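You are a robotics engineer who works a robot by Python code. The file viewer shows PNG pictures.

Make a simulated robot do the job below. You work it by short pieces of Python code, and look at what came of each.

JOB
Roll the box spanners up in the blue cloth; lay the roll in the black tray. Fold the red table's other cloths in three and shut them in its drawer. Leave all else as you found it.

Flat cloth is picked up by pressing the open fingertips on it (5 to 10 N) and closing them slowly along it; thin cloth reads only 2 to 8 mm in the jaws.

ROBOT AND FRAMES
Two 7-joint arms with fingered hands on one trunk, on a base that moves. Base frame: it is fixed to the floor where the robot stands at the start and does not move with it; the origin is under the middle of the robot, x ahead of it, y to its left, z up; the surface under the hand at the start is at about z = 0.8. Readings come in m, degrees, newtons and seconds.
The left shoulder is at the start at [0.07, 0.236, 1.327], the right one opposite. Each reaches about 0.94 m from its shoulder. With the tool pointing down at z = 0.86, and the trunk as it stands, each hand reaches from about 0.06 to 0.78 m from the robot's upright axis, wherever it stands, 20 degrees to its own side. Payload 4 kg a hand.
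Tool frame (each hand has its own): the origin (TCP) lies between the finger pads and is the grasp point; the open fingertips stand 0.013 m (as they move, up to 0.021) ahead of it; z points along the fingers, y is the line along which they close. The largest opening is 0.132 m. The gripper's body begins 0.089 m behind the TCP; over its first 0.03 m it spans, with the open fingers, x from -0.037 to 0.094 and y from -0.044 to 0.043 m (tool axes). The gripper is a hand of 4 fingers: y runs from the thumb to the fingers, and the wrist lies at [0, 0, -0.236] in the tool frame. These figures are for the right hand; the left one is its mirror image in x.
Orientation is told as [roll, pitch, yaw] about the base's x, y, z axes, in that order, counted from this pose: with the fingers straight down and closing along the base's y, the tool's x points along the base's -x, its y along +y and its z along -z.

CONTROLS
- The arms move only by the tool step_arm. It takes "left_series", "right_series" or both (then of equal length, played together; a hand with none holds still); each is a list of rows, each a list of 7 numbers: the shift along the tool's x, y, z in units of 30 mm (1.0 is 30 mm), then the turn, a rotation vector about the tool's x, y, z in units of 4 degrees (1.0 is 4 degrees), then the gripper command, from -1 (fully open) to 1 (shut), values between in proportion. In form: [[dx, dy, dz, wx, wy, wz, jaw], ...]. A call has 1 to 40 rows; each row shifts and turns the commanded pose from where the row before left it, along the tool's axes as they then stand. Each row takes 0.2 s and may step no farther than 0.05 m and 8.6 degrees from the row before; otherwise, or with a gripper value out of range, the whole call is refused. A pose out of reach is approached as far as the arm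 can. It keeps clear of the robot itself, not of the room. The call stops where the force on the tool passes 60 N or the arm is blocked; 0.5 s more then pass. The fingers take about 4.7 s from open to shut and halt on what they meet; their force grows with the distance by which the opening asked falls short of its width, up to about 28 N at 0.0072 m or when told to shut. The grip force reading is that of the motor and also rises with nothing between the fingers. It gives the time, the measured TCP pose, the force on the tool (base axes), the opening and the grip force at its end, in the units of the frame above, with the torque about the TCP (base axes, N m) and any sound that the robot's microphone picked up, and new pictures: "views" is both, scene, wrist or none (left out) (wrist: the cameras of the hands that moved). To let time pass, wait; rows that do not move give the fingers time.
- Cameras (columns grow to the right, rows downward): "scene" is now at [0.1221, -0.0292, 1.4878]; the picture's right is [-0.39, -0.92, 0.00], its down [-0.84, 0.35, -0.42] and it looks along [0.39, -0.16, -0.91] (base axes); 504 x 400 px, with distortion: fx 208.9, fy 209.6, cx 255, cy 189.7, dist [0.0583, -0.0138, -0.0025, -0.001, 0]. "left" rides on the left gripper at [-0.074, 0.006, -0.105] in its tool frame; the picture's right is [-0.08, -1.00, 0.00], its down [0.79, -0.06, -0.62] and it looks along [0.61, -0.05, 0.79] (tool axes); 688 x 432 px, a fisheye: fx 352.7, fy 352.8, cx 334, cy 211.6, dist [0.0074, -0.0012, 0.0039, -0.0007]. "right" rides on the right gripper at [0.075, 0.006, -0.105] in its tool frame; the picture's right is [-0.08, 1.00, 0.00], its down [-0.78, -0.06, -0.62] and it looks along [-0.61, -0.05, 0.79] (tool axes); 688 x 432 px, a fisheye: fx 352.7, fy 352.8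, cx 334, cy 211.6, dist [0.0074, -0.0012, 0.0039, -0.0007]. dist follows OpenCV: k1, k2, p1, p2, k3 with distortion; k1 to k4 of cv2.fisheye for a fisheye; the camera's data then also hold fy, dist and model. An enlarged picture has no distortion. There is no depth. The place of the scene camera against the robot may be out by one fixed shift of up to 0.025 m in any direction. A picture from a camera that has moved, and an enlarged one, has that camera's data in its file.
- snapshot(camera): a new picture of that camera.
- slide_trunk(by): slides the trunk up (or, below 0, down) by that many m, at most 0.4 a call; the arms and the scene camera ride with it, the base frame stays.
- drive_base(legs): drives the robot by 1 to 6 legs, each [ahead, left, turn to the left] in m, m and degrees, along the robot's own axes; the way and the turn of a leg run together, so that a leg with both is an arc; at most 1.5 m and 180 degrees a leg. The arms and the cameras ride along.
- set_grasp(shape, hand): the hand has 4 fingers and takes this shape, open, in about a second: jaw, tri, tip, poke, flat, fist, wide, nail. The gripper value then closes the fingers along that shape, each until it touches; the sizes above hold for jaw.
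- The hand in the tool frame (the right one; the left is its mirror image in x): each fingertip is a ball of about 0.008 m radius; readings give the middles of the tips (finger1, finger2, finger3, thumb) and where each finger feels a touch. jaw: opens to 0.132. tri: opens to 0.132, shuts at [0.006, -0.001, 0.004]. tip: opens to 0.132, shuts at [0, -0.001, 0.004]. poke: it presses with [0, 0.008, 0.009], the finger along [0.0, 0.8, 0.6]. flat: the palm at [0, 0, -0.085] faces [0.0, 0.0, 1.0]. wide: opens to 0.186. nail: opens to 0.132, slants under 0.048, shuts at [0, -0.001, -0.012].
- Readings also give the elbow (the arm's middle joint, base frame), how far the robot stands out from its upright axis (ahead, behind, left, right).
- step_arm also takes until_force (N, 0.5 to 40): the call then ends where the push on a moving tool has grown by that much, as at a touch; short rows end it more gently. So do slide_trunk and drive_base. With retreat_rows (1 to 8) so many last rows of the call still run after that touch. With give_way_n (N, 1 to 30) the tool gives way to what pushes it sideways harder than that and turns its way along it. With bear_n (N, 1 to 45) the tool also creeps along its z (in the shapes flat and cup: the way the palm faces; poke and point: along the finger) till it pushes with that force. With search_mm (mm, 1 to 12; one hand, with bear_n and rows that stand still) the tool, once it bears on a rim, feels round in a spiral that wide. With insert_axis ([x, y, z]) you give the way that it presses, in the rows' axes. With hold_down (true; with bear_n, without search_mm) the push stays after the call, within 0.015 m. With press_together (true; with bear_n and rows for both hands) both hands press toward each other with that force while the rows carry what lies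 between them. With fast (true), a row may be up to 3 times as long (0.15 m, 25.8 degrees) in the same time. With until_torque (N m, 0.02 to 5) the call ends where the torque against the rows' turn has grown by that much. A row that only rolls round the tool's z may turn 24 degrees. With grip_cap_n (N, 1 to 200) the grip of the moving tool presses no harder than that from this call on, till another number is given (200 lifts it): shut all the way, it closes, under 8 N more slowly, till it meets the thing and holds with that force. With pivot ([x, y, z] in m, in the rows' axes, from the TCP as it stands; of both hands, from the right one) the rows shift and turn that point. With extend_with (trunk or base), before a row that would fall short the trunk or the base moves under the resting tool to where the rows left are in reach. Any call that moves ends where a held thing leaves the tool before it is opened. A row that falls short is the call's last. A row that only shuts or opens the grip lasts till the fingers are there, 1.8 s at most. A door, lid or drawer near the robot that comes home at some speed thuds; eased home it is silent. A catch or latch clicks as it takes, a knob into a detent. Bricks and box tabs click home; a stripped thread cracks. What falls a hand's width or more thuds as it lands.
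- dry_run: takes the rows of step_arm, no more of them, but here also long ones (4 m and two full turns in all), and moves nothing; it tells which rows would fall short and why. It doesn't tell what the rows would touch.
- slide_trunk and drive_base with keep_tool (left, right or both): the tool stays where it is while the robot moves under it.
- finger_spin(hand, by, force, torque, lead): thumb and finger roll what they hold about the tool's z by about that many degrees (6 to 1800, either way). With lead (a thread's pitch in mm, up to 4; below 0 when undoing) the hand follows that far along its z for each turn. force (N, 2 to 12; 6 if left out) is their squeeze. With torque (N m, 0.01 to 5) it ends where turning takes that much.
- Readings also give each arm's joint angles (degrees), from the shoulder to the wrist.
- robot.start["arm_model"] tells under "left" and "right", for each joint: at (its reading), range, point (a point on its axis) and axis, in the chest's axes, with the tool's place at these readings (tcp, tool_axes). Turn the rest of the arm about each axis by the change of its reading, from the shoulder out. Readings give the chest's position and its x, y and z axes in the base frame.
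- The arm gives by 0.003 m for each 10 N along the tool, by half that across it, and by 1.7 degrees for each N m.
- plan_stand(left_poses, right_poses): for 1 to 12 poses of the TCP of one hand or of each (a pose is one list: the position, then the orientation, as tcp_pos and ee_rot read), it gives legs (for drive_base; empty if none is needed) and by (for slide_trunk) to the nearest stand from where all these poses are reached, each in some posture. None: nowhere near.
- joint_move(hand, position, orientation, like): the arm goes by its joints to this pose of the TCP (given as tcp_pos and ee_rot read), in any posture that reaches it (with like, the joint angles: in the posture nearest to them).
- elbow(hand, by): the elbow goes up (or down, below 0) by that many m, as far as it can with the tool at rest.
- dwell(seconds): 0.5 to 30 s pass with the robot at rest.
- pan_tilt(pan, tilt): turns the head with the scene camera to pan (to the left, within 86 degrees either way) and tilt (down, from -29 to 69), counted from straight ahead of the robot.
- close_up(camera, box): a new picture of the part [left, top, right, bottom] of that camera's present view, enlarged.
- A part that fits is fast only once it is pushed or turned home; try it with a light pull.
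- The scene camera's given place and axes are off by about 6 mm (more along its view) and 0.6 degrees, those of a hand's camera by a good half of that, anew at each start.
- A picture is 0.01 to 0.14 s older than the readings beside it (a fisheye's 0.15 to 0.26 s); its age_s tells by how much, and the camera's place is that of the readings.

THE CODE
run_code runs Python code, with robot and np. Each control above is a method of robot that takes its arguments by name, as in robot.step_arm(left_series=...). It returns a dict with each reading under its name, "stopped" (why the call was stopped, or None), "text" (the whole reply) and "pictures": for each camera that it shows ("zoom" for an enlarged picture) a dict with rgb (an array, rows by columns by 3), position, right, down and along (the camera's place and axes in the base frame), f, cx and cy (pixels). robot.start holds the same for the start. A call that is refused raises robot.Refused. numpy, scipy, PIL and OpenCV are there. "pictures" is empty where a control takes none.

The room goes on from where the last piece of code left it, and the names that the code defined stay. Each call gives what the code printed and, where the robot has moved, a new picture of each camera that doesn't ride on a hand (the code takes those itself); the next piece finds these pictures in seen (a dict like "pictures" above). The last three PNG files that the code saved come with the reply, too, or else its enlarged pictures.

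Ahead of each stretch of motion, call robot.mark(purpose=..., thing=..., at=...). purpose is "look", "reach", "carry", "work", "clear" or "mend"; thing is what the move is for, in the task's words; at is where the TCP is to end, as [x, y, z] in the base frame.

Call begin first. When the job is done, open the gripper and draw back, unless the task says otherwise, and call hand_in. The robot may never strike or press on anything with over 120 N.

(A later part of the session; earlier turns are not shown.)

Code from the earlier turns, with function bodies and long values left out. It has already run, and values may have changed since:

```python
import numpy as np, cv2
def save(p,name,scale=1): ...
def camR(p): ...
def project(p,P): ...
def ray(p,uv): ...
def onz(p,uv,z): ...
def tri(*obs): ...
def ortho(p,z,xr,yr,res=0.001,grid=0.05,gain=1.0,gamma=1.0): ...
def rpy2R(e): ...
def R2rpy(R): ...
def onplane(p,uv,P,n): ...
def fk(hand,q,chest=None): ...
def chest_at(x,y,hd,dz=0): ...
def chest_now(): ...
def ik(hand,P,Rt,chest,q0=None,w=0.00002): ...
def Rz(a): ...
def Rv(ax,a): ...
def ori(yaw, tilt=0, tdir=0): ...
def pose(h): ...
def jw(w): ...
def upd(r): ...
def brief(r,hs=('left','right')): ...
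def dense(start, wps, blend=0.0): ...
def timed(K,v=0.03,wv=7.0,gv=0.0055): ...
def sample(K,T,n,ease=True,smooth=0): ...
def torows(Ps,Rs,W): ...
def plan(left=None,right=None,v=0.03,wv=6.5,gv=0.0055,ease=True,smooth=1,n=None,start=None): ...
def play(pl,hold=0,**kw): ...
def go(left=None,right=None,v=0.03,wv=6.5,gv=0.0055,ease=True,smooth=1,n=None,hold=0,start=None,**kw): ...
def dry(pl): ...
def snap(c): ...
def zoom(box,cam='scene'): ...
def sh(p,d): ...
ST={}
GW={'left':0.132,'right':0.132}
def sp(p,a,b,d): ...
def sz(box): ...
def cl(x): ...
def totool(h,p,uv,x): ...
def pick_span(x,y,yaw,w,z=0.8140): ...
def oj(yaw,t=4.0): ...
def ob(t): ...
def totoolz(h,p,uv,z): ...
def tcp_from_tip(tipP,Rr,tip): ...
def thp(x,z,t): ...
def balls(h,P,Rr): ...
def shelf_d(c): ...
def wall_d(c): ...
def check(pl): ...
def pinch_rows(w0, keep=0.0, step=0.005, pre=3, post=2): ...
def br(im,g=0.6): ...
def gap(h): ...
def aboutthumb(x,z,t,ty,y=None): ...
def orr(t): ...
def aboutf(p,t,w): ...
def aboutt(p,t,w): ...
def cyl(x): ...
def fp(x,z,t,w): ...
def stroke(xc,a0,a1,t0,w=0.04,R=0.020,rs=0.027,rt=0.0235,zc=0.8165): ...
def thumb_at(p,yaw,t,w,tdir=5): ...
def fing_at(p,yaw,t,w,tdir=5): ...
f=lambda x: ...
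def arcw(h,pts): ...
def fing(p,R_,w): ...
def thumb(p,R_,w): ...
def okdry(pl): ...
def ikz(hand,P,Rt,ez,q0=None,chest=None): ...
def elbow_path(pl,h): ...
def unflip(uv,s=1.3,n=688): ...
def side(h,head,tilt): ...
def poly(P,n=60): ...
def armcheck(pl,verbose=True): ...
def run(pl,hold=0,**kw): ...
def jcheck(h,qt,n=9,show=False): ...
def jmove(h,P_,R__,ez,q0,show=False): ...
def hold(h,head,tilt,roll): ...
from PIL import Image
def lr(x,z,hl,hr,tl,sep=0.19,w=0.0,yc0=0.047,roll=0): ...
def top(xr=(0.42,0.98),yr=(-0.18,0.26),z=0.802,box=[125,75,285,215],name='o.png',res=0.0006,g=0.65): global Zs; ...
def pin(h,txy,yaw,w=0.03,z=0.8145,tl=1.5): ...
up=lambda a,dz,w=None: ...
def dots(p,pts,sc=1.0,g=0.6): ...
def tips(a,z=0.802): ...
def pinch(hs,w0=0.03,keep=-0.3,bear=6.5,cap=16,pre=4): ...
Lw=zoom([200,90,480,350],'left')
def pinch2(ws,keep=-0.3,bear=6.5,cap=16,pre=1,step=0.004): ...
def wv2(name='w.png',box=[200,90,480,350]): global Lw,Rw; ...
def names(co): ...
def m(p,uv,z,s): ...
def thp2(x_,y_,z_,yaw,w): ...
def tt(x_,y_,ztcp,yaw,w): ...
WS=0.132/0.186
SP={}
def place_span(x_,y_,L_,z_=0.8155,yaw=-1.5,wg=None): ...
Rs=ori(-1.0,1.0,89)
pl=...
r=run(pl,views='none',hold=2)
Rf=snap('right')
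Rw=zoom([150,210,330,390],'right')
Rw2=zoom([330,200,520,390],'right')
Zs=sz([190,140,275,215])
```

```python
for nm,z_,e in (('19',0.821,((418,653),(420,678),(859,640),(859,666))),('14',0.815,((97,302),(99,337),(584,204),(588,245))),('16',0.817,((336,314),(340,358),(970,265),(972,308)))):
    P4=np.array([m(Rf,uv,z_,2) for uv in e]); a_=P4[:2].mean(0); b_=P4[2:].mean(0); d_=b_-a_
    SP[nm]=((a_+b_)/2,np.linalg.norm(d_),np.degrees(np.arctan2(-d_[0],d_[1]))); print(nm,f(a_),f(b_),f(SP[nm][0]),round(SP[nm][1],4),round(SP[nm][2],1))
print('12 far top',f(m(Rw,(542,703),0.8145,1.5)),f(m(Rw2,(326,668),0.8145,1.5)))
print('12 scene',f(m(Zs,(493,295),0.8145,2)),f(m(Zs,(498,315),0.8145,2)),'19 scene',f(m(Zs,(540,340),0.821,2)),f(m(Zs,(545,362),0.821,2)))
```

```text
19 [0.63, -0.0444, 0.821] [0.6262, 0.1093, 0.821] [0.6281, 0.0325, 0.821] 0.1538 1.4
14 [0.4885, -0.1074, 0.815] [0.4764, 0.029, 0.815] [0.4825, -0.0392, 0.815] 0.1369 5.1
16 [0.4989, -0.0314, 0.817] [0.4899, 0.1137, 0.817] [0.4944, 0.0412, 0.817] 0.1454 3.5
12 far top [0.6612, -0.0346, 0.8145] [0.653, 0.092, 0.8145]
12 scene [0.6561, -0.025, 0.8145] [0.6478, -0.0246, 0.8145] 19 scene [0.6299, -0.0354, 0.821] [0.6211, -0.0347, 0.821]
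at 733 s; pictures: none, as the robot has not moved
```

```python
def take_span(x_,y_,L_,yaw,z_=0.8125,marg=0.016,to=None):
    Rs=ori(yaw,1.0,yaw+90)
    robot.mark(purpose='reach',thing='box spanner',at=[x_,y_,z_])
    pl=plan(right=[(np.array([x_,y_,0.832]),Rs,(L_+marg)*WS),(np.array([x_,y_,z_]),Rs,(L_+marg-0.002)*WS)],v=0.02); r=run(pl,views='none',hold=1); brief(r,('right',))
    assert ST['right_force'][2]<3.5
    pl=plan(right=[(np.array([x_,y_,z_+0.0005]),Rs,(L_-0.016)*WS)],v=0.01,gv=0.004); r=run(pl,views='none',hold=3,grip_cap_n=10); brief(r,('right',))
    robot.mark(purpose='carry',thing='box spanner',at=to)
    pl=plan(right=[(np.array([x_+0.003,y_,0.85]),Rs,(L_-0.016)*WS)],v=0.015); r=run(pl,views='none',hold=0); brief(r,('right',)); print(ST['right_fingertips'])
    ft=np.array(ST['right_fingertips']); return (ft[1][1]+ft[3][1])/2
off=take_span(0.4985,0.042,0.145,3.5,to=[0.675,0.034,0.8145]); print(off)
Rf=snap('right'); Image.fromarray(br(Rf['rgb'])).resize((1376,864),Image.LANCZOS).save('r.png')
```

```text
rows 4 clear: shelf 0.261 wall 0.455 hands 0.160
right arm clear: shelf 0.211 wall 0.173 table 0.154 q [  75.   15. -111.  102.  -68.  -19.   87.]
t 734.2 stopped: None
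right p [0.4979, 0.0424, 0.8121] rot [1.2, 0.1, 3.8] F [0.6, -0.2, 1.1] w 0.1613 gf 0.1 elb [0.5299, -0.226, 1.2292] q [75.2, 15.1, -110.3, 102.3, -67.9, -19.1, 87.3]
  | right joints allow a turn about the tool's z of: [90.0, -270.0]
  | stops so far: 1
rows 8 clear: shelf 0.264 wall 0.455 hands 0.164
right arm clear: shelf 0.211 wall 0.174 table 0.153 q [  75.   15. -110.  102.  -68.  -19.   87.]
t 737.2 stopped: None
right p [0.4992, 0.0409, 0.8139] rot [0.7, 0.1, 3.4] F [0.9, -1.3, 4.3] w 0.1336 gf 10.2 elb [0.5298, -0.2249, 1.23] q [75.4, 15.0, -110.1, 102.2, -68.5, -18.8, 87.9]
  | left_mean force: [0.15, 1.11, -1.05]
  | right_mean force: [0.94, -1.32, 4.11]
  | right_touch: [-, [0.0001, 0.0748, -0.0012], -, [-0.0003, -0.07, -0.003]]
  | right joints allow a turn about the tool's z of: [90.0, -280.0]
  | stops so far: 1
rows 5 clear: shelf 0.256 wall 0.454 hands 0.160
right arm clear: shelf 0.210 wall 0.170 table 0.155 q [  79.   16. -108.  106.  -72.  -16.   90.]
t 738.7 stopped: None
right p [0.5008, 0.042, 0.8494] rot [1.0, 0.1, 3.3] F [0.7, -0.2, -0.5] w 0.1325 gf 9.9 elb [0.535, -0.2311, 1.249] q [78.5, 16.0, -107.3, 106.2, -72.2, -16.4, 91.2]
  | right_touch: [-, [0.0009, 0.0749, -0.0007], -, [-0.0001, -0.0711, -0.0023]]
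  | right joints allow a turn about the tool's z of: [80.0, -280.0]
  | stops so far: 1
[[0.0238, 0.0705, 0.0058], [-0.0001, 0.0799, 0.0025], [-0.0236, 0.0712, 0.0064], [-0.0001, -0.0803, 0.0019]]
-0.0001999999999999988
at 739 s; pictures: scene, r.png
```

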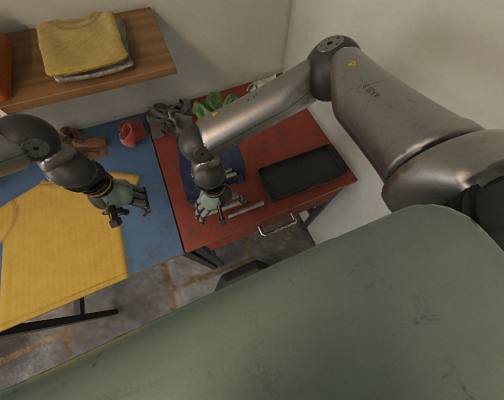

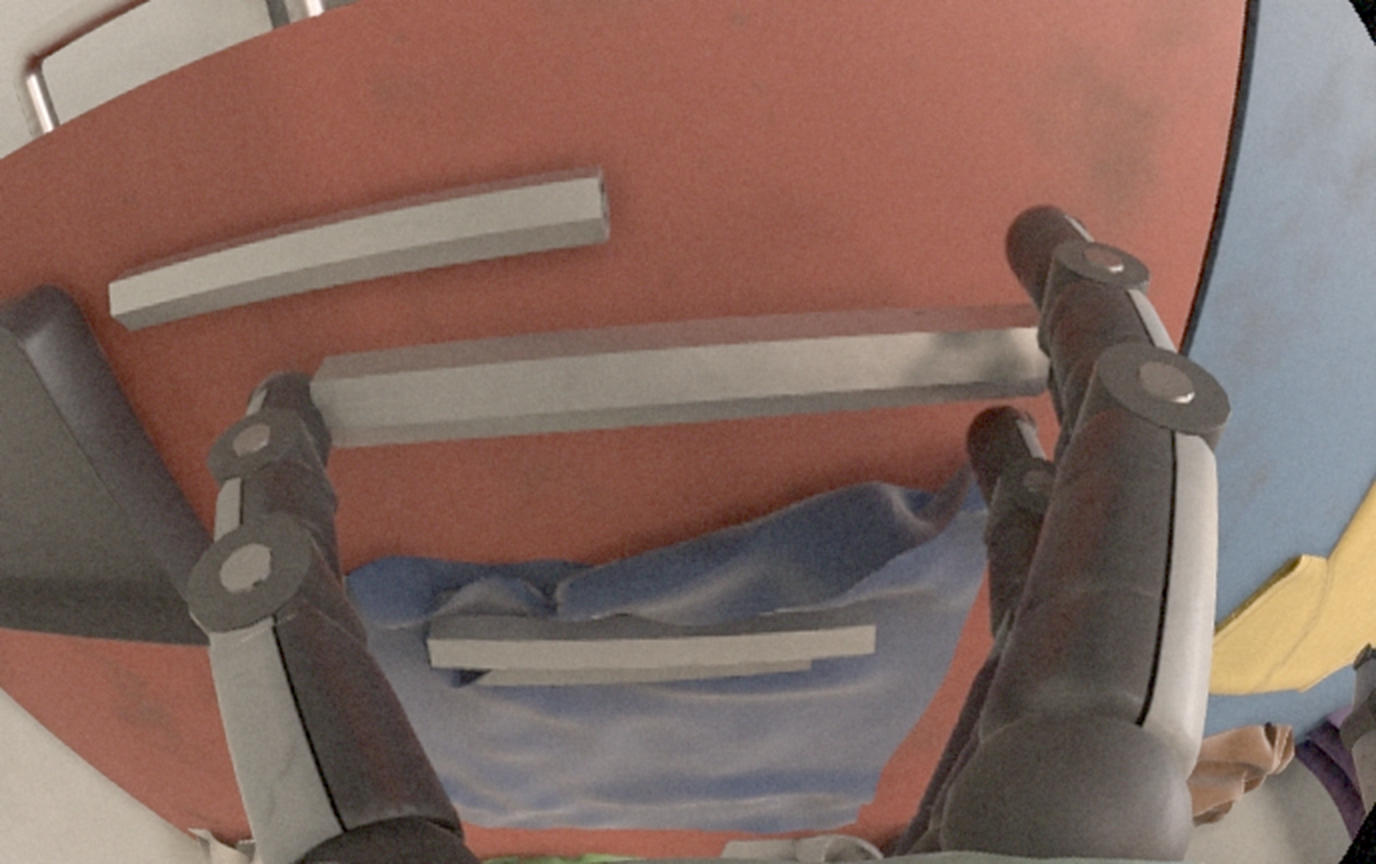

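```python
def put_span(x_,y_,L_,z_,yaw):
    Rs=ori(yaw,1.0,yaw+90); wg=(L_-0.016)*WS
    pl=plan(right=[(np.array([0.56,y_,0.872]),Rs,wg),(np.array([x_-0.025,y_,0.862]),Rs,wg),(np.array([x_,y_,0.838]),Rs,wg),(np.array([x_,y_,z_]),Rs,wg)],v=0.025); r=run(pl,views='none',hold=1); brief(r,('right',)); return Rs
Rs=put_span(0.6755,0.034,0.145,0.8155,2.5)
robot.mark(purpose='reach',thing='box spanner',at=[0.4865,-0.039,0.8125])
pl=plan(right=[(np.array([0.6755,0.034,0.8150]),Rs,0.160*WS),(np.array([0.672,0.034,0.845]),Rs,0.160*WS),(np.array([0.61,0.01,0.872]),Rs,0.155*WS),(np.array([0.4865,-0.039,0.85]),ori(5.0,1.0,95),0.149*WS)],v=0.03,gv=0.005); r=run(pl,views='none',hold=2); brief(r,('right',))
Rf=snap('right'); Image.fromarray(br(Rf['rgb'])).resize((1376,864),Image.LANCZOS).save('r.png')
```

```text
rows 11 clear: shelf 0.092 wall 0.335 hands 0.158
right arm clear: shelf 0.061 wall 0.162 table 0.157 q [  79.    9. -111.   66.  -64.   -1.   61.]
t 741.6 stopped: None
right p [0.6762, 0.0353, 0.8158] rot [1.2, -0.1, 2.9] F [0.9, 0.1, 0.5] w 0.1318 gf 9.9 elb [0.537, -0.1911, 1.2512] q [79.4, 9.3, -110.8, 67.1, -64.1, -0.9, 61.8]
  | right_touch: [-, [0.0003, 0.074, 0.0005], -, [-0.0006, -0.0709, -0.0032]]
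  | right joints allow a turn about the tool's z of: [130.0, -250.0]
  | stops so far: 1
rows 15 clear: shelf 0.093 wall 0.335 hands 0.189
right arm clear: shelf 0.061 wall 0.094 table 0.157 q [  80.   29. -111.  117.  -69.  -19.   86.]
t 745.1 stopped: None
right p [0.4866, -0.0386, 0.85] rot [0.9, -0.1, 4.5] F [0.8, -0.3, 0.9] w 0.1483 gf 0.1 elb [0.5191, -0.308, 1.2578] q [79.7, 29.0, -110.7, 117.4, -69.9, -20.0, 87.2]
  | left_mean force: [0.08, 0.77, -1.13]
  | right_mean force: [0.45, -0.25, 0.9]
  | right joints allow a turn about the tool's z of: [90.0, -270.0]
  | stops so far: 1
at 745 s; pictures: scene, r.png
```

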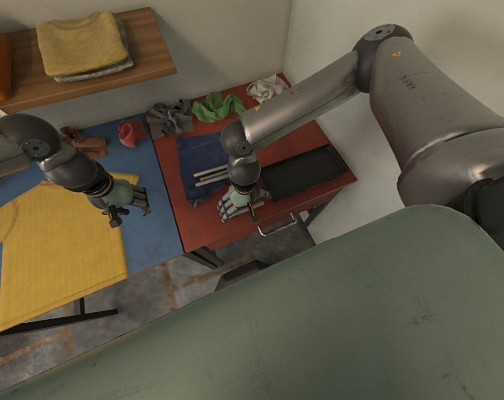

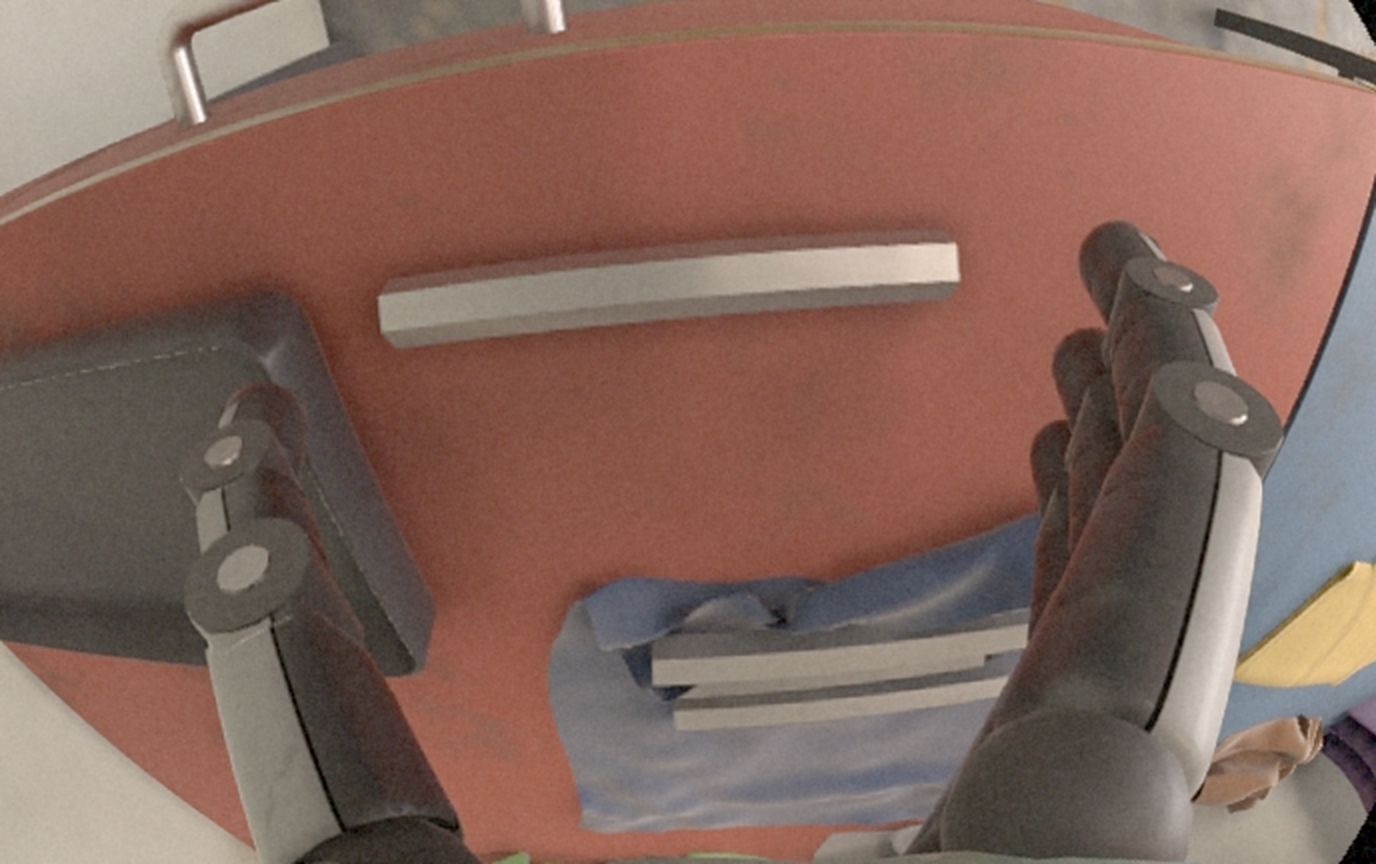

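```python
for nm,z_,e in (('14',0.815,((379,297),(382,333),(957,243),(960,282))),):
    P4=np.array([m(Rf,uv,z_,2) for uv in e]); a_=P4[:2].mean(0); b_=P4[2:].mean(0); d_=b_-a_
    SP[nm]=((a_+b_)/2,np.linalg.norm(d_),np.degrees(np.arctan2(-d_[0],d_[1]))); print(nm,f(a_),f(b_),f(SP[nm][0]),round(SP[nm][1],4),round(SP[nm][2],1))
print('tray rim',[f(m(Rf,uv,0.825,2)) for uv in ((225,347),(258,372),(300,470),(417,668))],'base',[f(m(Rf,uv,0.802,2)) for uv in ((275,292),(303,315),(434,610))])
print('16 far top',f(m(Rf,(675,730),0.8185,2)),f(m(Rf,(675,712),0.8185,2)),f(m(Rf,(1000,695),0.8185,2)))
o=top(xr=(0.44,0.9),yr=(-0.16,0.2),box=[160,110,285,225],res=0.0005)
```

```text
14 [0.4882, -0.1069, 0.815] [0.4757, 0.0281, 0.815] [0.4819, -0.0394, 0.815] 0.1355 5.3
tray rim [[0.4886, -0.1469, 0.825], [0.4964, -0.1397, 0.825], [0.5285, -0.1386, 0.825], [0.6243, -0.1294, 0.825]] base [[0.4863, -0.1426, 0.802], [0.4938, -0.136, 0.802], [0.6193, -0.1262, 0.802]]
16 far top [0.6802, -0.0363, 0.8185] [0.6641, -0.0364, 0.8185] [0.6716, 0.1055, 0.8185]
at 745 s; pictures: o.png
```

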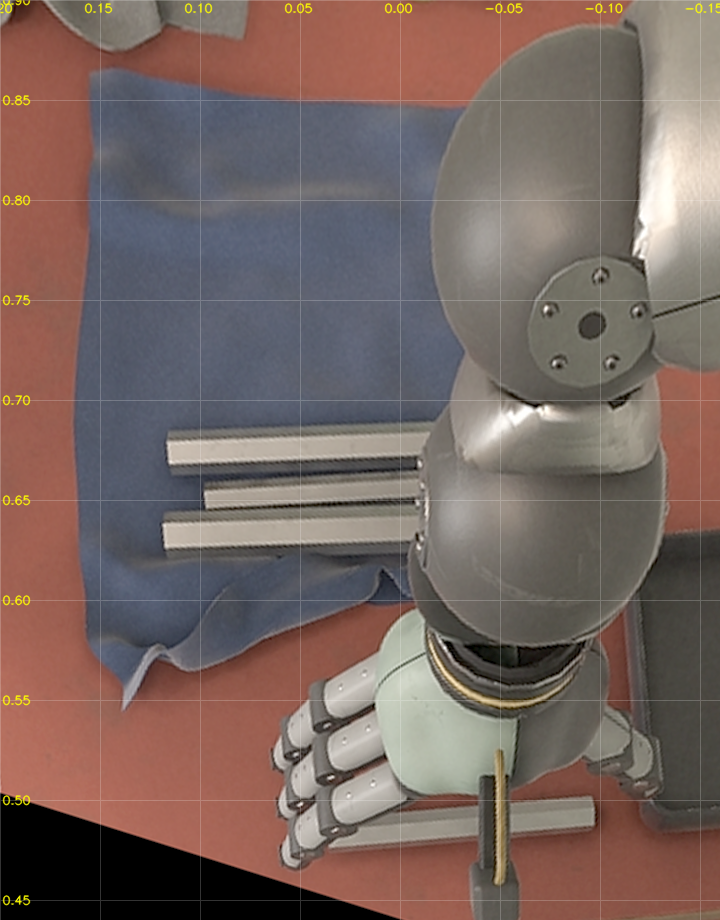

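```python
off=take_span(0.4857,-0.0345,0.1355,5.2,z_=0.813,marg=0.014,to=[0.695,0.045,0.816]); print(off)
Rs=put_span(0.6948,0.045-off,0.1355,0.8162,2.5)
robot.mark(purpose='clear',thing='box spanner',at=[0.63,-0.07,0.87])
pl=plan(right=[(np.array([0.6948,0.045-off,0.8155]),Rs,0.150*WS),(np.array([0.692,0.043,0.848]),Rs,0.150*WS),(np.array([0.63,-0.10,0.88]),ori(10),0.13*WS)],v=0.03,gv=0.005); r=run(pl,views='none',hold=2); brief(r,('right',))
Rf=snap('right'); Image.fromarray(br(Rf['rgb'])).resize((1376,864),Image.LANCZOS).save('r.png')
o=top(xr=(0.44,0.9),yr=(-0.16,0.2),box=[160,110,285,225],res=0.0005)
```

```text
rows 4 clear: shelf 0.285 wall 0.376 hands 0.240
right arm clear: shelf 0.234 wall 0.094 table 0.154 q [  76.   27. -113.  112.  -66.  -22.   82.]
t 746.3 stopped: None
right p [0.4852, -0.0349, 0.8124] rot [0.9, 0.0, 5.3] F [0.6, -0.1, 1.0] w 0.1516 gf 0.0 elb [0.5161, -0.3001, 1.2338] q [75.5, 27.5, -112.3, 112.3, -66.4, -22.8, 82.4]
  | right joints allow a turn about the tool's z of: [90.0, -260.0]
  | stops so far: 1
rows 7 clear: shelf 0.289 wall 0.379 hands 0.241
right arm clear: shelf 0.234 wall 0.101 table 0.154 q [  76.   28. -112.  112.  -66.  -22.   82.]
t 749.8 stopped: None
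right p [0.4859, -0.0345, 0.8146] rot [1.0, 0.3, 5.3] F [0.3, -0.2, 3.0] w 0.131 gf 9.8 elb [0.516, -0.301, 1.2359] q [75.7, 27.6, -112.1, 112.3, -66.5, -22.2, 82.3]
  | left_mean force: [0.14, 0.75, -1.18]
  | right_mean force: [0.38, -0.31, 2.81]
  | right_touch: [-, [-0.0003, 0.0711, 0.0021], -, [0.0005, -0.0645, 0.0007]]
  | right joints allow a turn about the tool's z of: [90.0, -260.0]
  | stops so far: 1
rows 5 clear: shelf 0.282 wall 0.379 hands 0.236
right arm clear: shelf 0.233 wall 0.096 table 0.156 q [  79.   29. -110.  116.  -70.  -19.   86.]
t 751.1 stopped: None
right p [0.4891, -0.0345, 0.8493] rot [1.1, -0.1, 5.3] F [0.5, -0.4, 0.0] w 0.1307 gf 10.3 elb [0.519, -0.3059, 1.255] q [79.0, 28.7, -109.7, 116.6, -70.4, -19.9, 86.0]
  | right_touch: [-, [-0.0004, 0.0714, 0.0012], -, [0.0002, -0.0638, 0.0009]]
  | right joints allow a turn about the tool's z of: [90.0, -270.0]
  | stops so far: 1
[[0.0219, 0.0669, 0.0072], [0.0002, 0.0783, 0.0036], [-0.0228, 0.0666, 0.0068], [0.0004, -0.0719, 0.0049]]
0.0031999999999999945
rows 13 clear: shelf 0.073 wall 0.315 hands 0.155
right arm clear: shelf 0.044 wall 0.095 table 0.158 q [  79.    5. -111.   58.  -64.    2.   58.]
t 754.4 stopped: None
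right p [0.6954, 0.0426, 0.8181] rot [1.4, -0.2, 2.5] F [0.6, -0.9, 4.8] w 0.1267 gf 10.2 elb [0.5361, -0.173, 1.2511] q [79.1, 6.4, -110.8, 60.3, -64.1, 1.5, 58.9]
  | right_touch: [-, [-0.0057, 0.0718, 0.0077], [-0.0182, 0.0714, 0.0116], [-0.0011, -0.0589, 0.0032]]
  | right joints allow a turn about the tool's z of: [130.0, -250.0]
  | stops so far: 1
rows 13 clear: shelf 0.073 wall 0.303 hands 0.191
right arm clear: shelf 0.044 wall 0.068 table 0.158 q [  87.   34. -111.   97.  -68.   -5.   58.]
t 757.9 stopped: None
right p [0.6294, -0.0997, 0.8798] rot [-0.1, 0.2, 9.7] F [0.5, -0.1, 0.8] w 0.1292 gf 0.1 elb [0.514, -0.336, 1.3011] q [87.0, 34.1, -110.1, 97.4, -68.8, -5.4, 58.4]
  | left_mean force: [0.32, 0.79, -1.23]
  | right_mean force: [0.54, -0.2, 0.85]
  | right joints allow a turn about the tool's z of: [120.0, -240.0]
  | stops so far: 1
at 758 s; pictures: scene, r.png, o.png
```

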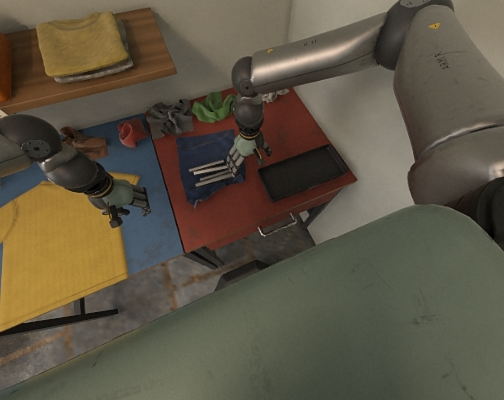

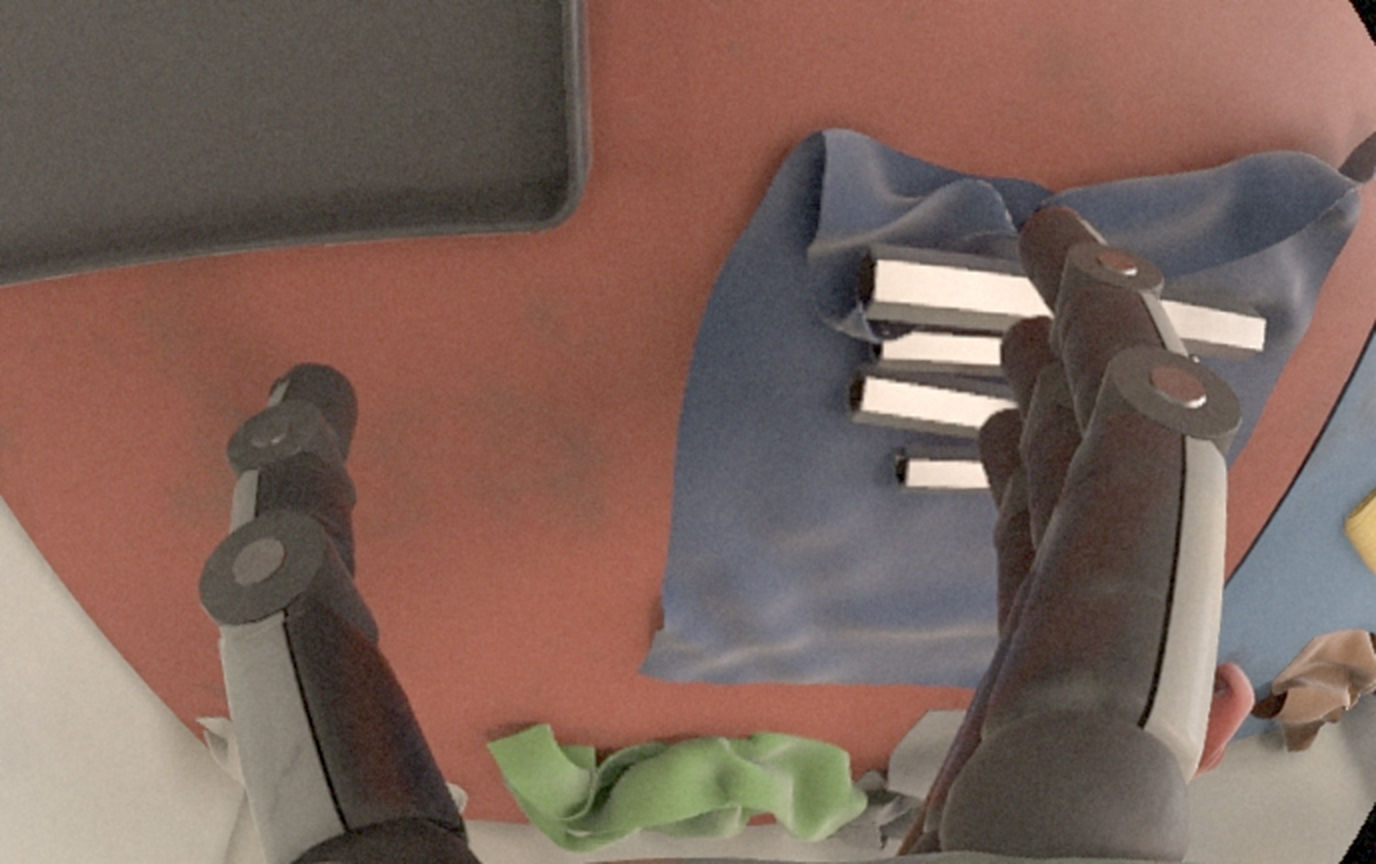

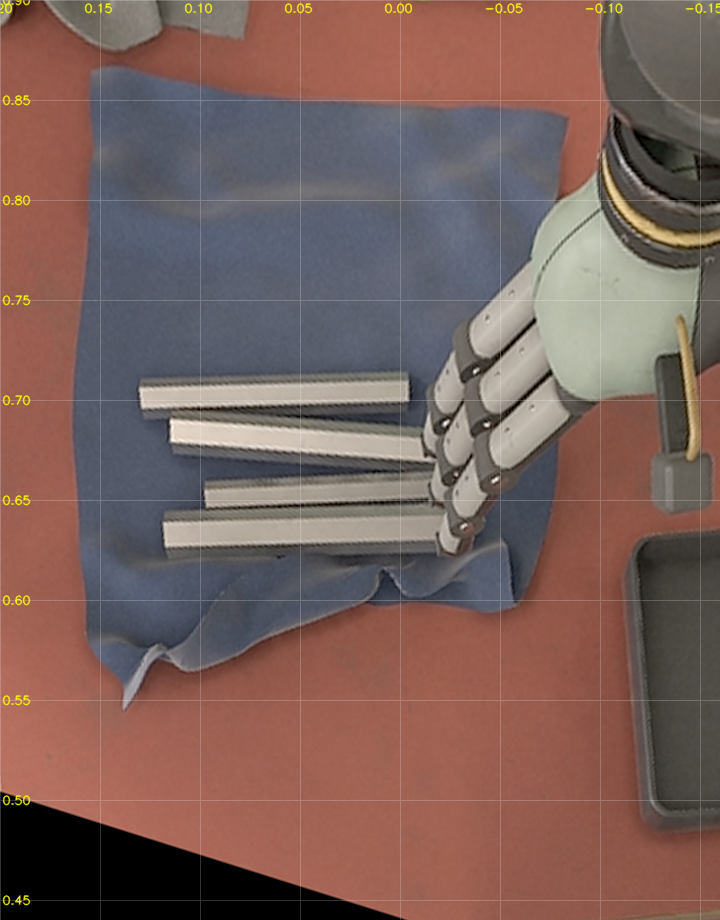

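```python
Rw=zoom([385,45,545,205],'right'); Image.fromarray(br(Rw['rgb'],0.55)).resize((1032,1032),Image.LANCZOS).save('z.png')
Zs=sz([180,150,260,215]); Image.fromarray(br(Zs['rgb'])).resize((1260,990),Image.LANCZOS).save('s.png')
Lf=snap('left'); Image.fromarray(br(Lf['rgb'])).resize((1376,864),Image.LANCZOS).save('l.png')
```

```text
at 758 s; pictures: z.png, s.png, l.png
```

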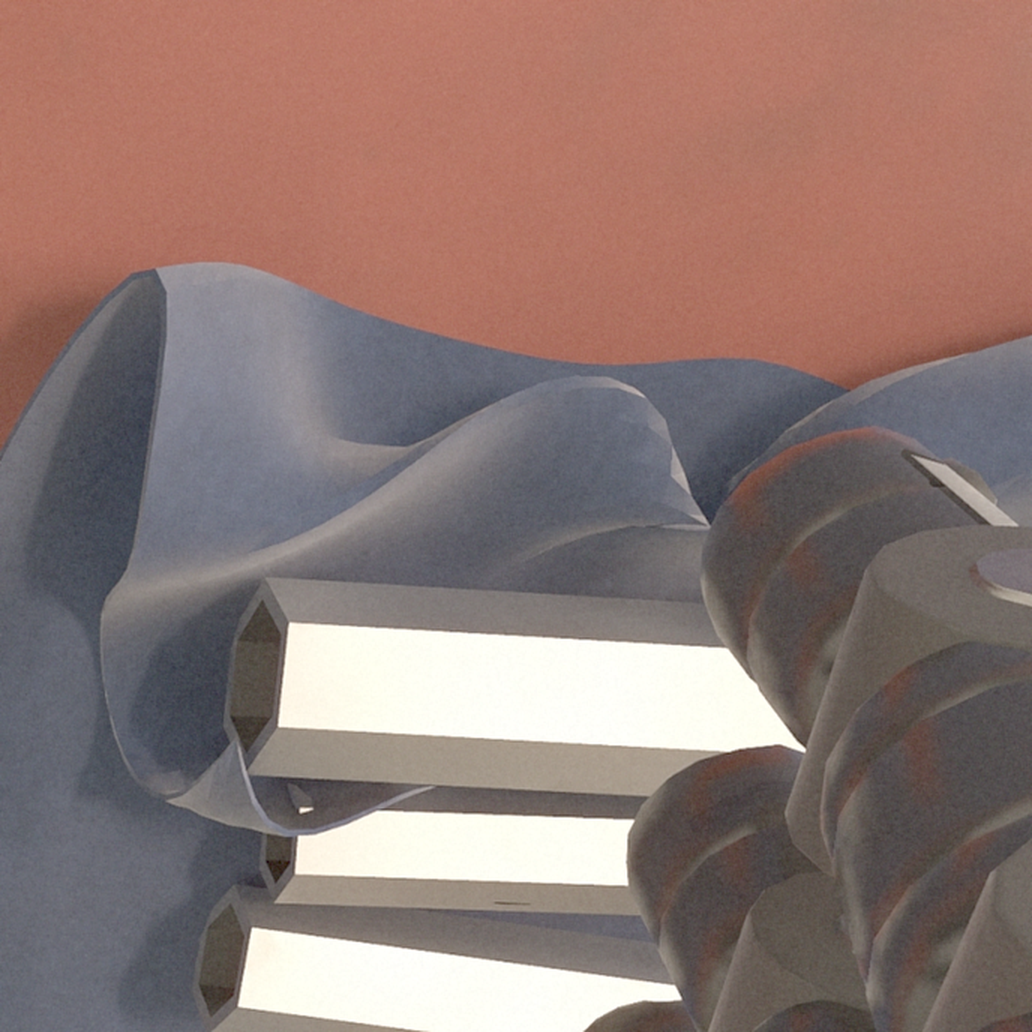

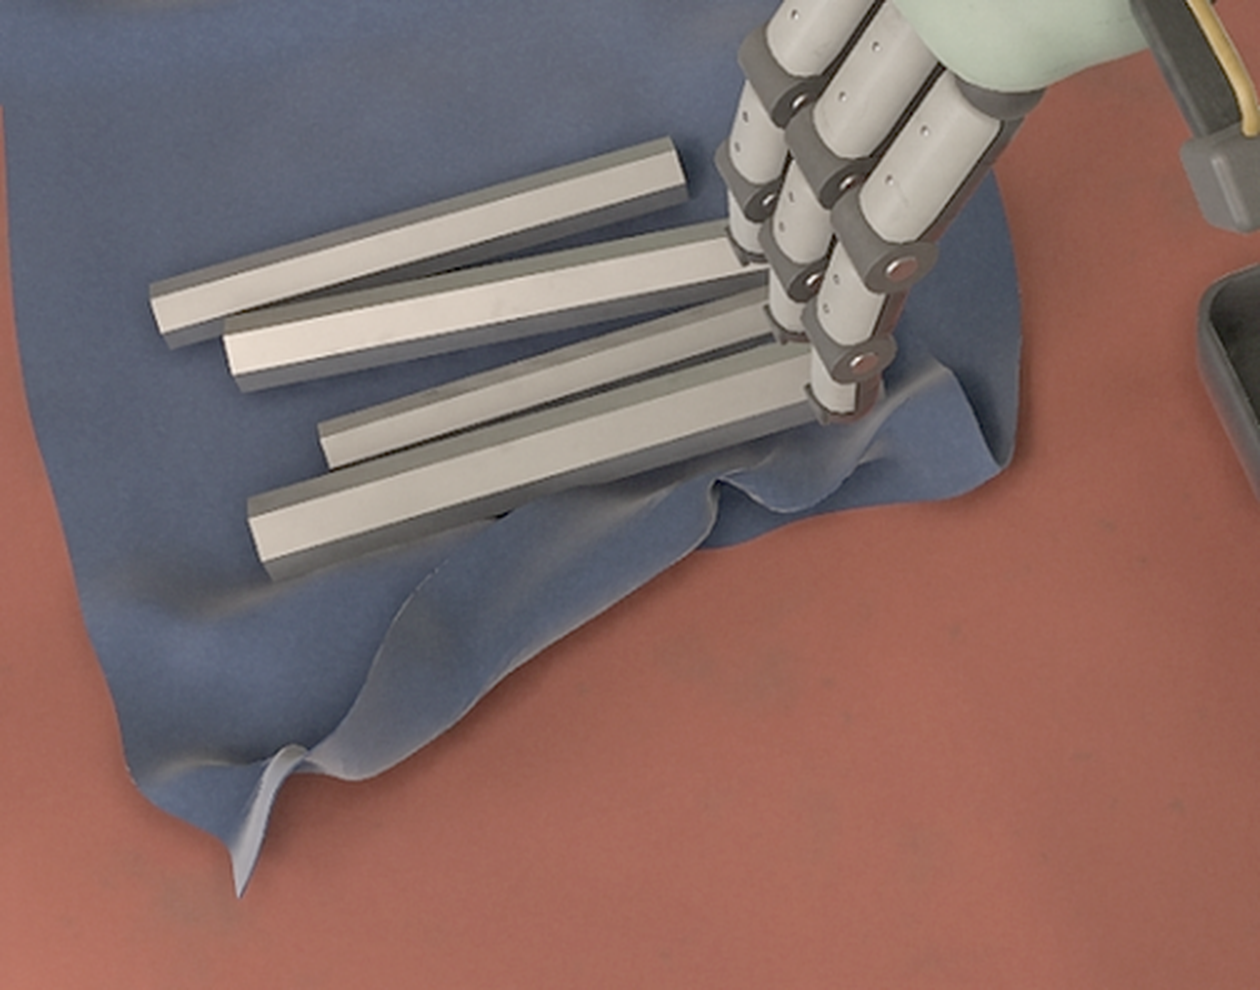

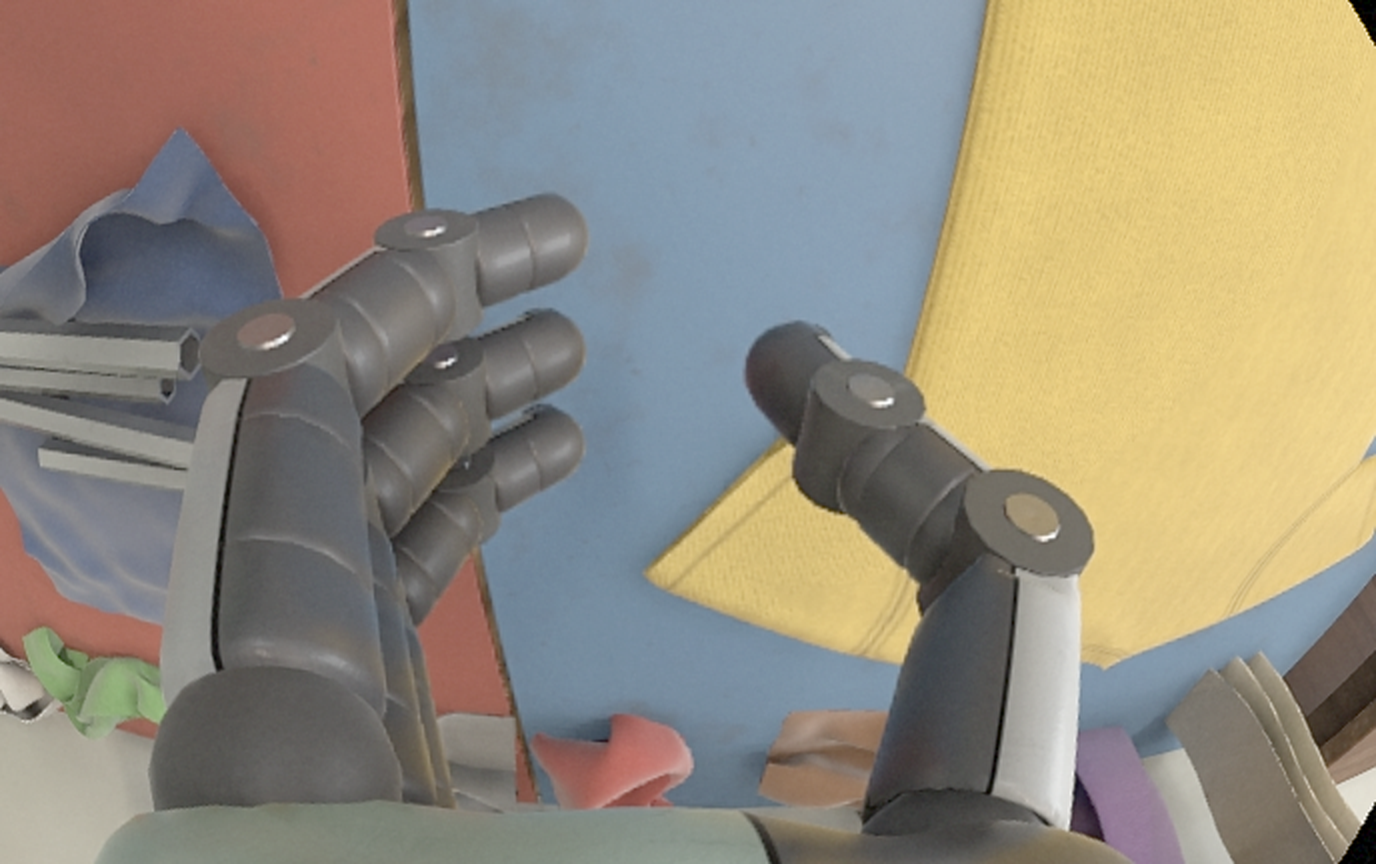

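```python
Zc=Zs
print('ridge',tri((Rw,(122/1.5,585/1.5)),(Zc,(945/2.5,367/2.5))))
print('loop',tri((Rw,(158/1.5,270/1.5)),(Zc,(1003/2.5,468/2.5))))
print('arch',tri((Rw,(600/1.5,378/1.5)),(Zc,(790/2.5,512/2.5))))
print('19 end',[f(m(Rw,uv,0.821,1.5)) for uv in ((288,623),(278,728))],'edge',[f(m(Rw,uv,0.804,1.5)) for uv in ((103,660),(125,760),(170,800))])
print('Lcorner',tri((Lf,(180/2,128/2)),(Zc,(240/2.5,897/2.5))))
print('Lbase1',tri((Lf,(258/2,222/2)),(Zc,(132/2.5,778/2.5))))
print('Lbase2',tri((Lf,(130/2,190/2)),(Zc,(308/2.5,755/2.5))))
```

```text
ridge (array([ 0.637 , -0.0543,  0.7853]), [0.000653006908865773, 0.0006530069088658995])
loop (array([ 0.5996, -0.0599,  0.7947]), [0.0016446949231114323, 0.0016446949231116127])
arch (array([ 0.6076, -0.0069,  0.7878]), [0.0010808551843736287, 0.0010808551843737404])
19 end [[0.6243, -0.0463, 0.821], [0.636, -0.044, 0.821]] edge [[0.6378, -0.0596, 0.804], [0.6501, -0.0543, 0.804], [0.655, -0.0477, 0.804]]
Lcorner (array([0.5295, 0.1339, 0.8254]), [0.00440302223106536, 0.0044030222310654345])
Lbase1 (array([0.5663, 0.1528, 0.8168]), [0.00642176356961012, 0.006421763569610223])
Lbase2 (array([0.5511, 0.1122, 0.831 ]), [0.008271161420930968, 0.008271161420931072])
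at 758 s; pictures: none, as the robot has not moved
```

```python
robot.mark(purpose='reach',thing='blue cloth',at=[0.622,-0.058,0.815])
r=upd(robot.set_grasp(shape='jaw',hand='right')); GW['right']=0.132
pl=plan(right=[(np.array([0.625,-0.075,0.865]),ori(55),0.07),(np.array([0.622,-0.06,0.845]),ori(93,2,183),0.03)],left=[(np.array([0.55,0.19,0.89]),ori(-192),0.03),(np.array([0.55,0.135,0.862]),ori(-208),0.03)],v=0.025,gv=0.007)
r=run(pl,views='none',hold=2); brief(r)
wv2(box=[190,50,490,330])
```

```text
rows 17 clear: shelf 0.162 wall 0.292 hands 0.116
left arm clear: shelf 0.166 wall 0.406 table 0.203 q [  82.   19. -107.   99.  -72.  -11.   46.]
right arm clear: shelf 0.140 wall 0.067 table 0.186 q [  90.   23. -123.   92.  -58.    1.  -19.]
t 763.7 stopped: None
left p [0.55, 0.1354, 0.8618] rot [0.1, 0.2, 152.0] F [0.6, 0.6, -1.0] w 0.0292 gf 0.0 elb [0.4791, 0.3909, 1.279] q [83.8, 19.1, -109.7, 100.8, -69.4, -10.0, 47.7]
right p [0.6217, -0.0609, 0.8445] rot [2.1, 0.4, 93.2] F [0.7, -0.4, 1.1] w 0.0295 gf 0.0 elb [0.5349, -0.2771, 1.3129] q [90.8, 23.3, -123.0, 92.9, -58.3, 0.8, -18.9]
  | left_mean force: [0.22, 0.69, -1.13]
  | right_mean force: [0.74, -0.31, 0.99]
  | left joints allow a turn about the tool's z of: [230.0, -130.0]
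  | right joints allow a turn about the tool's z of: [200.0, -160.0]
  | stops so far: 1
at 764 s; pictures: scene, w.png
```

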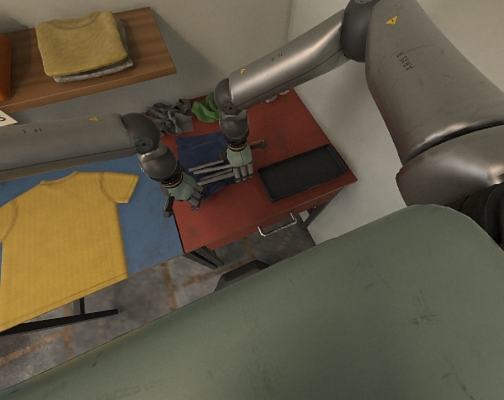

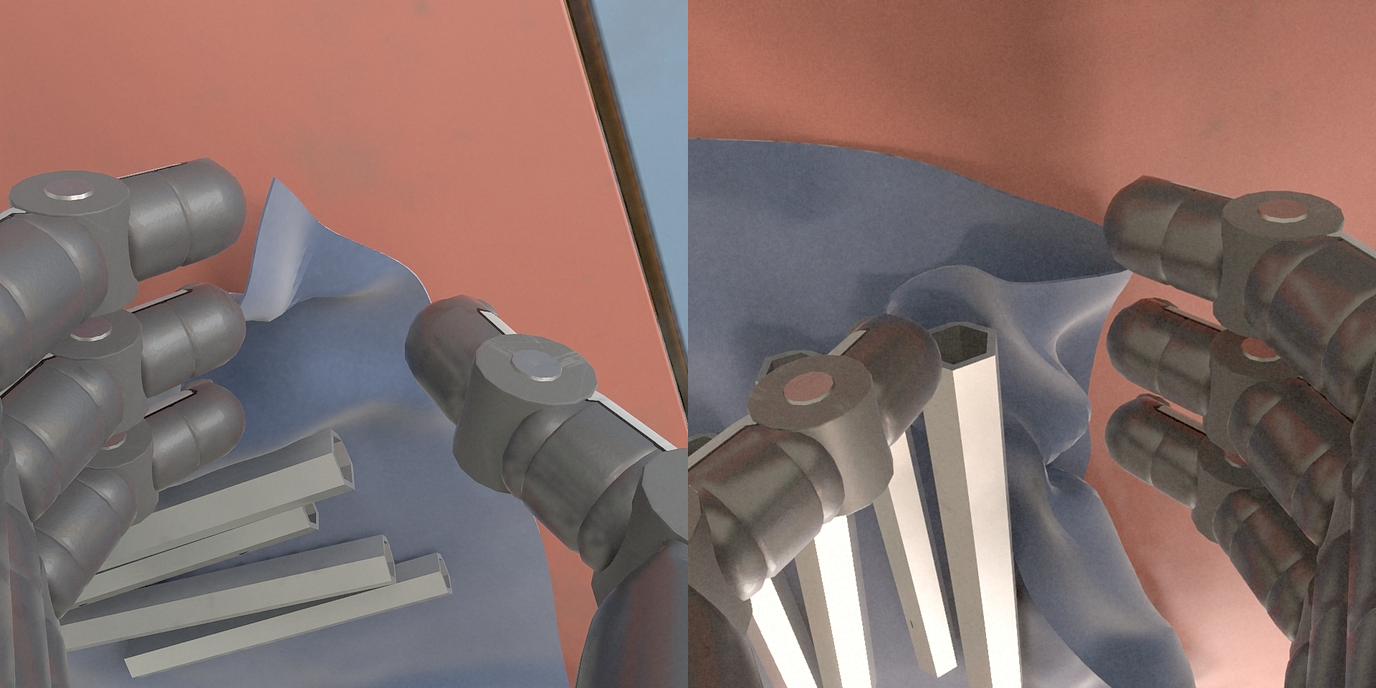

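```python
print('Lcorner',tri((Lf,(180/2,128/2)),(Lw,(274,178))))
print('Lbase1',tri((Lf,(258/2,222/2)),(Lw,(418,272))))
print('Lbase2',tri((Lf,(130/2,190/2)),(Lw,(245,300))))
print('Lkink',tri((Lf,(222/2,180/2)),(Lw,(320,226))))
print('ridge',tri((Rf,(812/2,243/2)),(Rw,(310,281))))
print('edge far',tri((Rf,(812/2,285/2)),(Rw,(262,266))))
print('loop',tri((Rf,(825/2,131/2)),(Rw,(443,273))))
print('19 end',[f(onz(Rw,uv,0.821)) for uv in ((262,367),(298,361))], 'cloth edge',[f(onz(Rw,uv,0.803)) for uv in ((0,138),(200,156),(400,220))])
```

```text
Lcorner (array([0.5272, 0.1316, 0.8201]), [0.0007163648773153236, 0.0007163648773152015])
Lbase1 (array([0.5626, 0.1521, 0.8138]), [0.0019104565687661256, 0.0019104565687664027])
Lbase2 (array([0.5432, 0.1175, 0.8339]), [0.0018901109931812367, 0.001890110993181293])
Lkink (array([0.5505, 0.132 , 0.8003]), [0.0004954137489961175, 0.0004954137489961094])
ridge (array([ 0.6247, -0.0628,  0.8137]), [0.0002156947586163424, 0.00021569475861634625])
edge far (array([ 0.6365, -0.0623,  0.8107]), [0.00280326105320423, 0.0028032610532042765])
loop (array([ 0.595 , -0.0636,  0.8118]), [0.001298844918358663, 0.0012988449183588178])
19 end [[0.6363, -0.0455, 0.821], [0.6282, -0.0467, 0.821]] cloth edge [[0.6863, -0.0918, 0.803], [0.6466, -0.0868, 0.803], [0.6044, -0.0711, 0.803]]
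at 764 s; pictures: none, as the robot has not moved
```

```python
robot.mark(purpose='reach',thing='blue cloth',at=[0.611,-0.058,0.817])
RL=ori(-204); RR=ori(93,3,183)
pl=plan(left=[(np.array([0.541,0.128,0.84]),RL,0.028),(np.array([0.540,0.128,0.820]),RL,0.026)],right=[(np.array([0.621,-0.058,0.832]),RR,0.028),(np.array([0.621,-0.058,0.818]),RR,0.028)],v=0.012)
r=run(pl,views='none',hold=1); brief(r); wv2('w0.png',box=[190,50,490,330])
pl=plan(left=[(np.array([0.540,0.128,0.820]),RL,0.0)],right=[(np.array([0.612,-0.0585,0.817]),RR,0.0)],gv=0.004)
r=run(pl,views='none',hold=2,grip_cap_n=16); brief(r); print(gap('left'),gap('right')); wv2(box=[190,50,490,330])
```

```text
rows 6 clear: shelf 0.161 wall 0.293 hands 0.111
left arm clear: shelf 0.168 wall 0.420 table 0.161 q [  79.   17. -112.   96.  -66.  -13.   50.]
right arm clear: shelf 0.133 wall 0.124 table 0.159 q [  88.   21. -124.   88.  -56.    2.  -21.]
t 766.1 stopped: None
left p [0.5398, 0.1278, 0.8199] rot [-0.2, -0.2, 156.0] F [0.2, 0.9, -0.8] w 0.027 gf 0.0 elb [0.4779, 0.3779, 1.249] q [78.9, 16.9, -111.3, 97.0, -67.0, -13.7, 50.1]
right p [0.6214, -0.0575, 0.8188] rot [2.7, -0.4, 93.2] F [0.7, -0.4, 0.9] w 0.0281 gf 0.0 elb [0.5361, -0.271, 1.295] q [87.6, 22.2, -123.5, 89.2, -56.1, 0.7, -20.8]
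  | left joints allow a turn about the tool's z of: [240.0, -130.0]
  | right joints allow a turn about the tool's z of: [200.0, -160.0]
  | stops so far: 1
rows 9 clear: shelf 0.165 wall 0.295 hands 0.108
left arm clear: shelf 0.169 wall 0.425 table 0.161 q [  79.   17. -111.   96.  -67.  -13.   49.]
right arm clear: shelf 0.134 wall 0.129 table 0.158 q [  87.   22. -124.   90.  -56.    0.  -20.]
t 768.8 stopped: None
left p [0.5399, 0.1279, 0.8201] rot [-0.2, -0.2, 156.0] F [0.0, 0.9, -0.9] w 0.0 gf 15.7 elb [0.4779, 0.3779, 1.249] q [78.9, 16.9, -111.3, 97.0, -67.0, -13.6, 50.0]
right p [0.6125, -0.0586, 0.8167] rot [3.0, 0.0, 92.7] F [1.0, -0.5, 1.6] w 0.0 gf 15.8 elb [0.5351, -0.2719, 1.2931] q [87.3, 22.4, -123.4, 90.5, -56.5, -0.2, -19.4]
  | left_mean force: [0.07, 0.89, -0.87]
  | right_mean force: [0.75, -0.53, 1.71]
  | left joints allow a turn about the tool's z of: [240.0, -130.0]
  | right joints allow a turn about the tool's z of: [200.0, -160.0]
  | stops so far: 1
0.0135 0.0133
at 769 s; pictures: scene, w0.png, w.png
```

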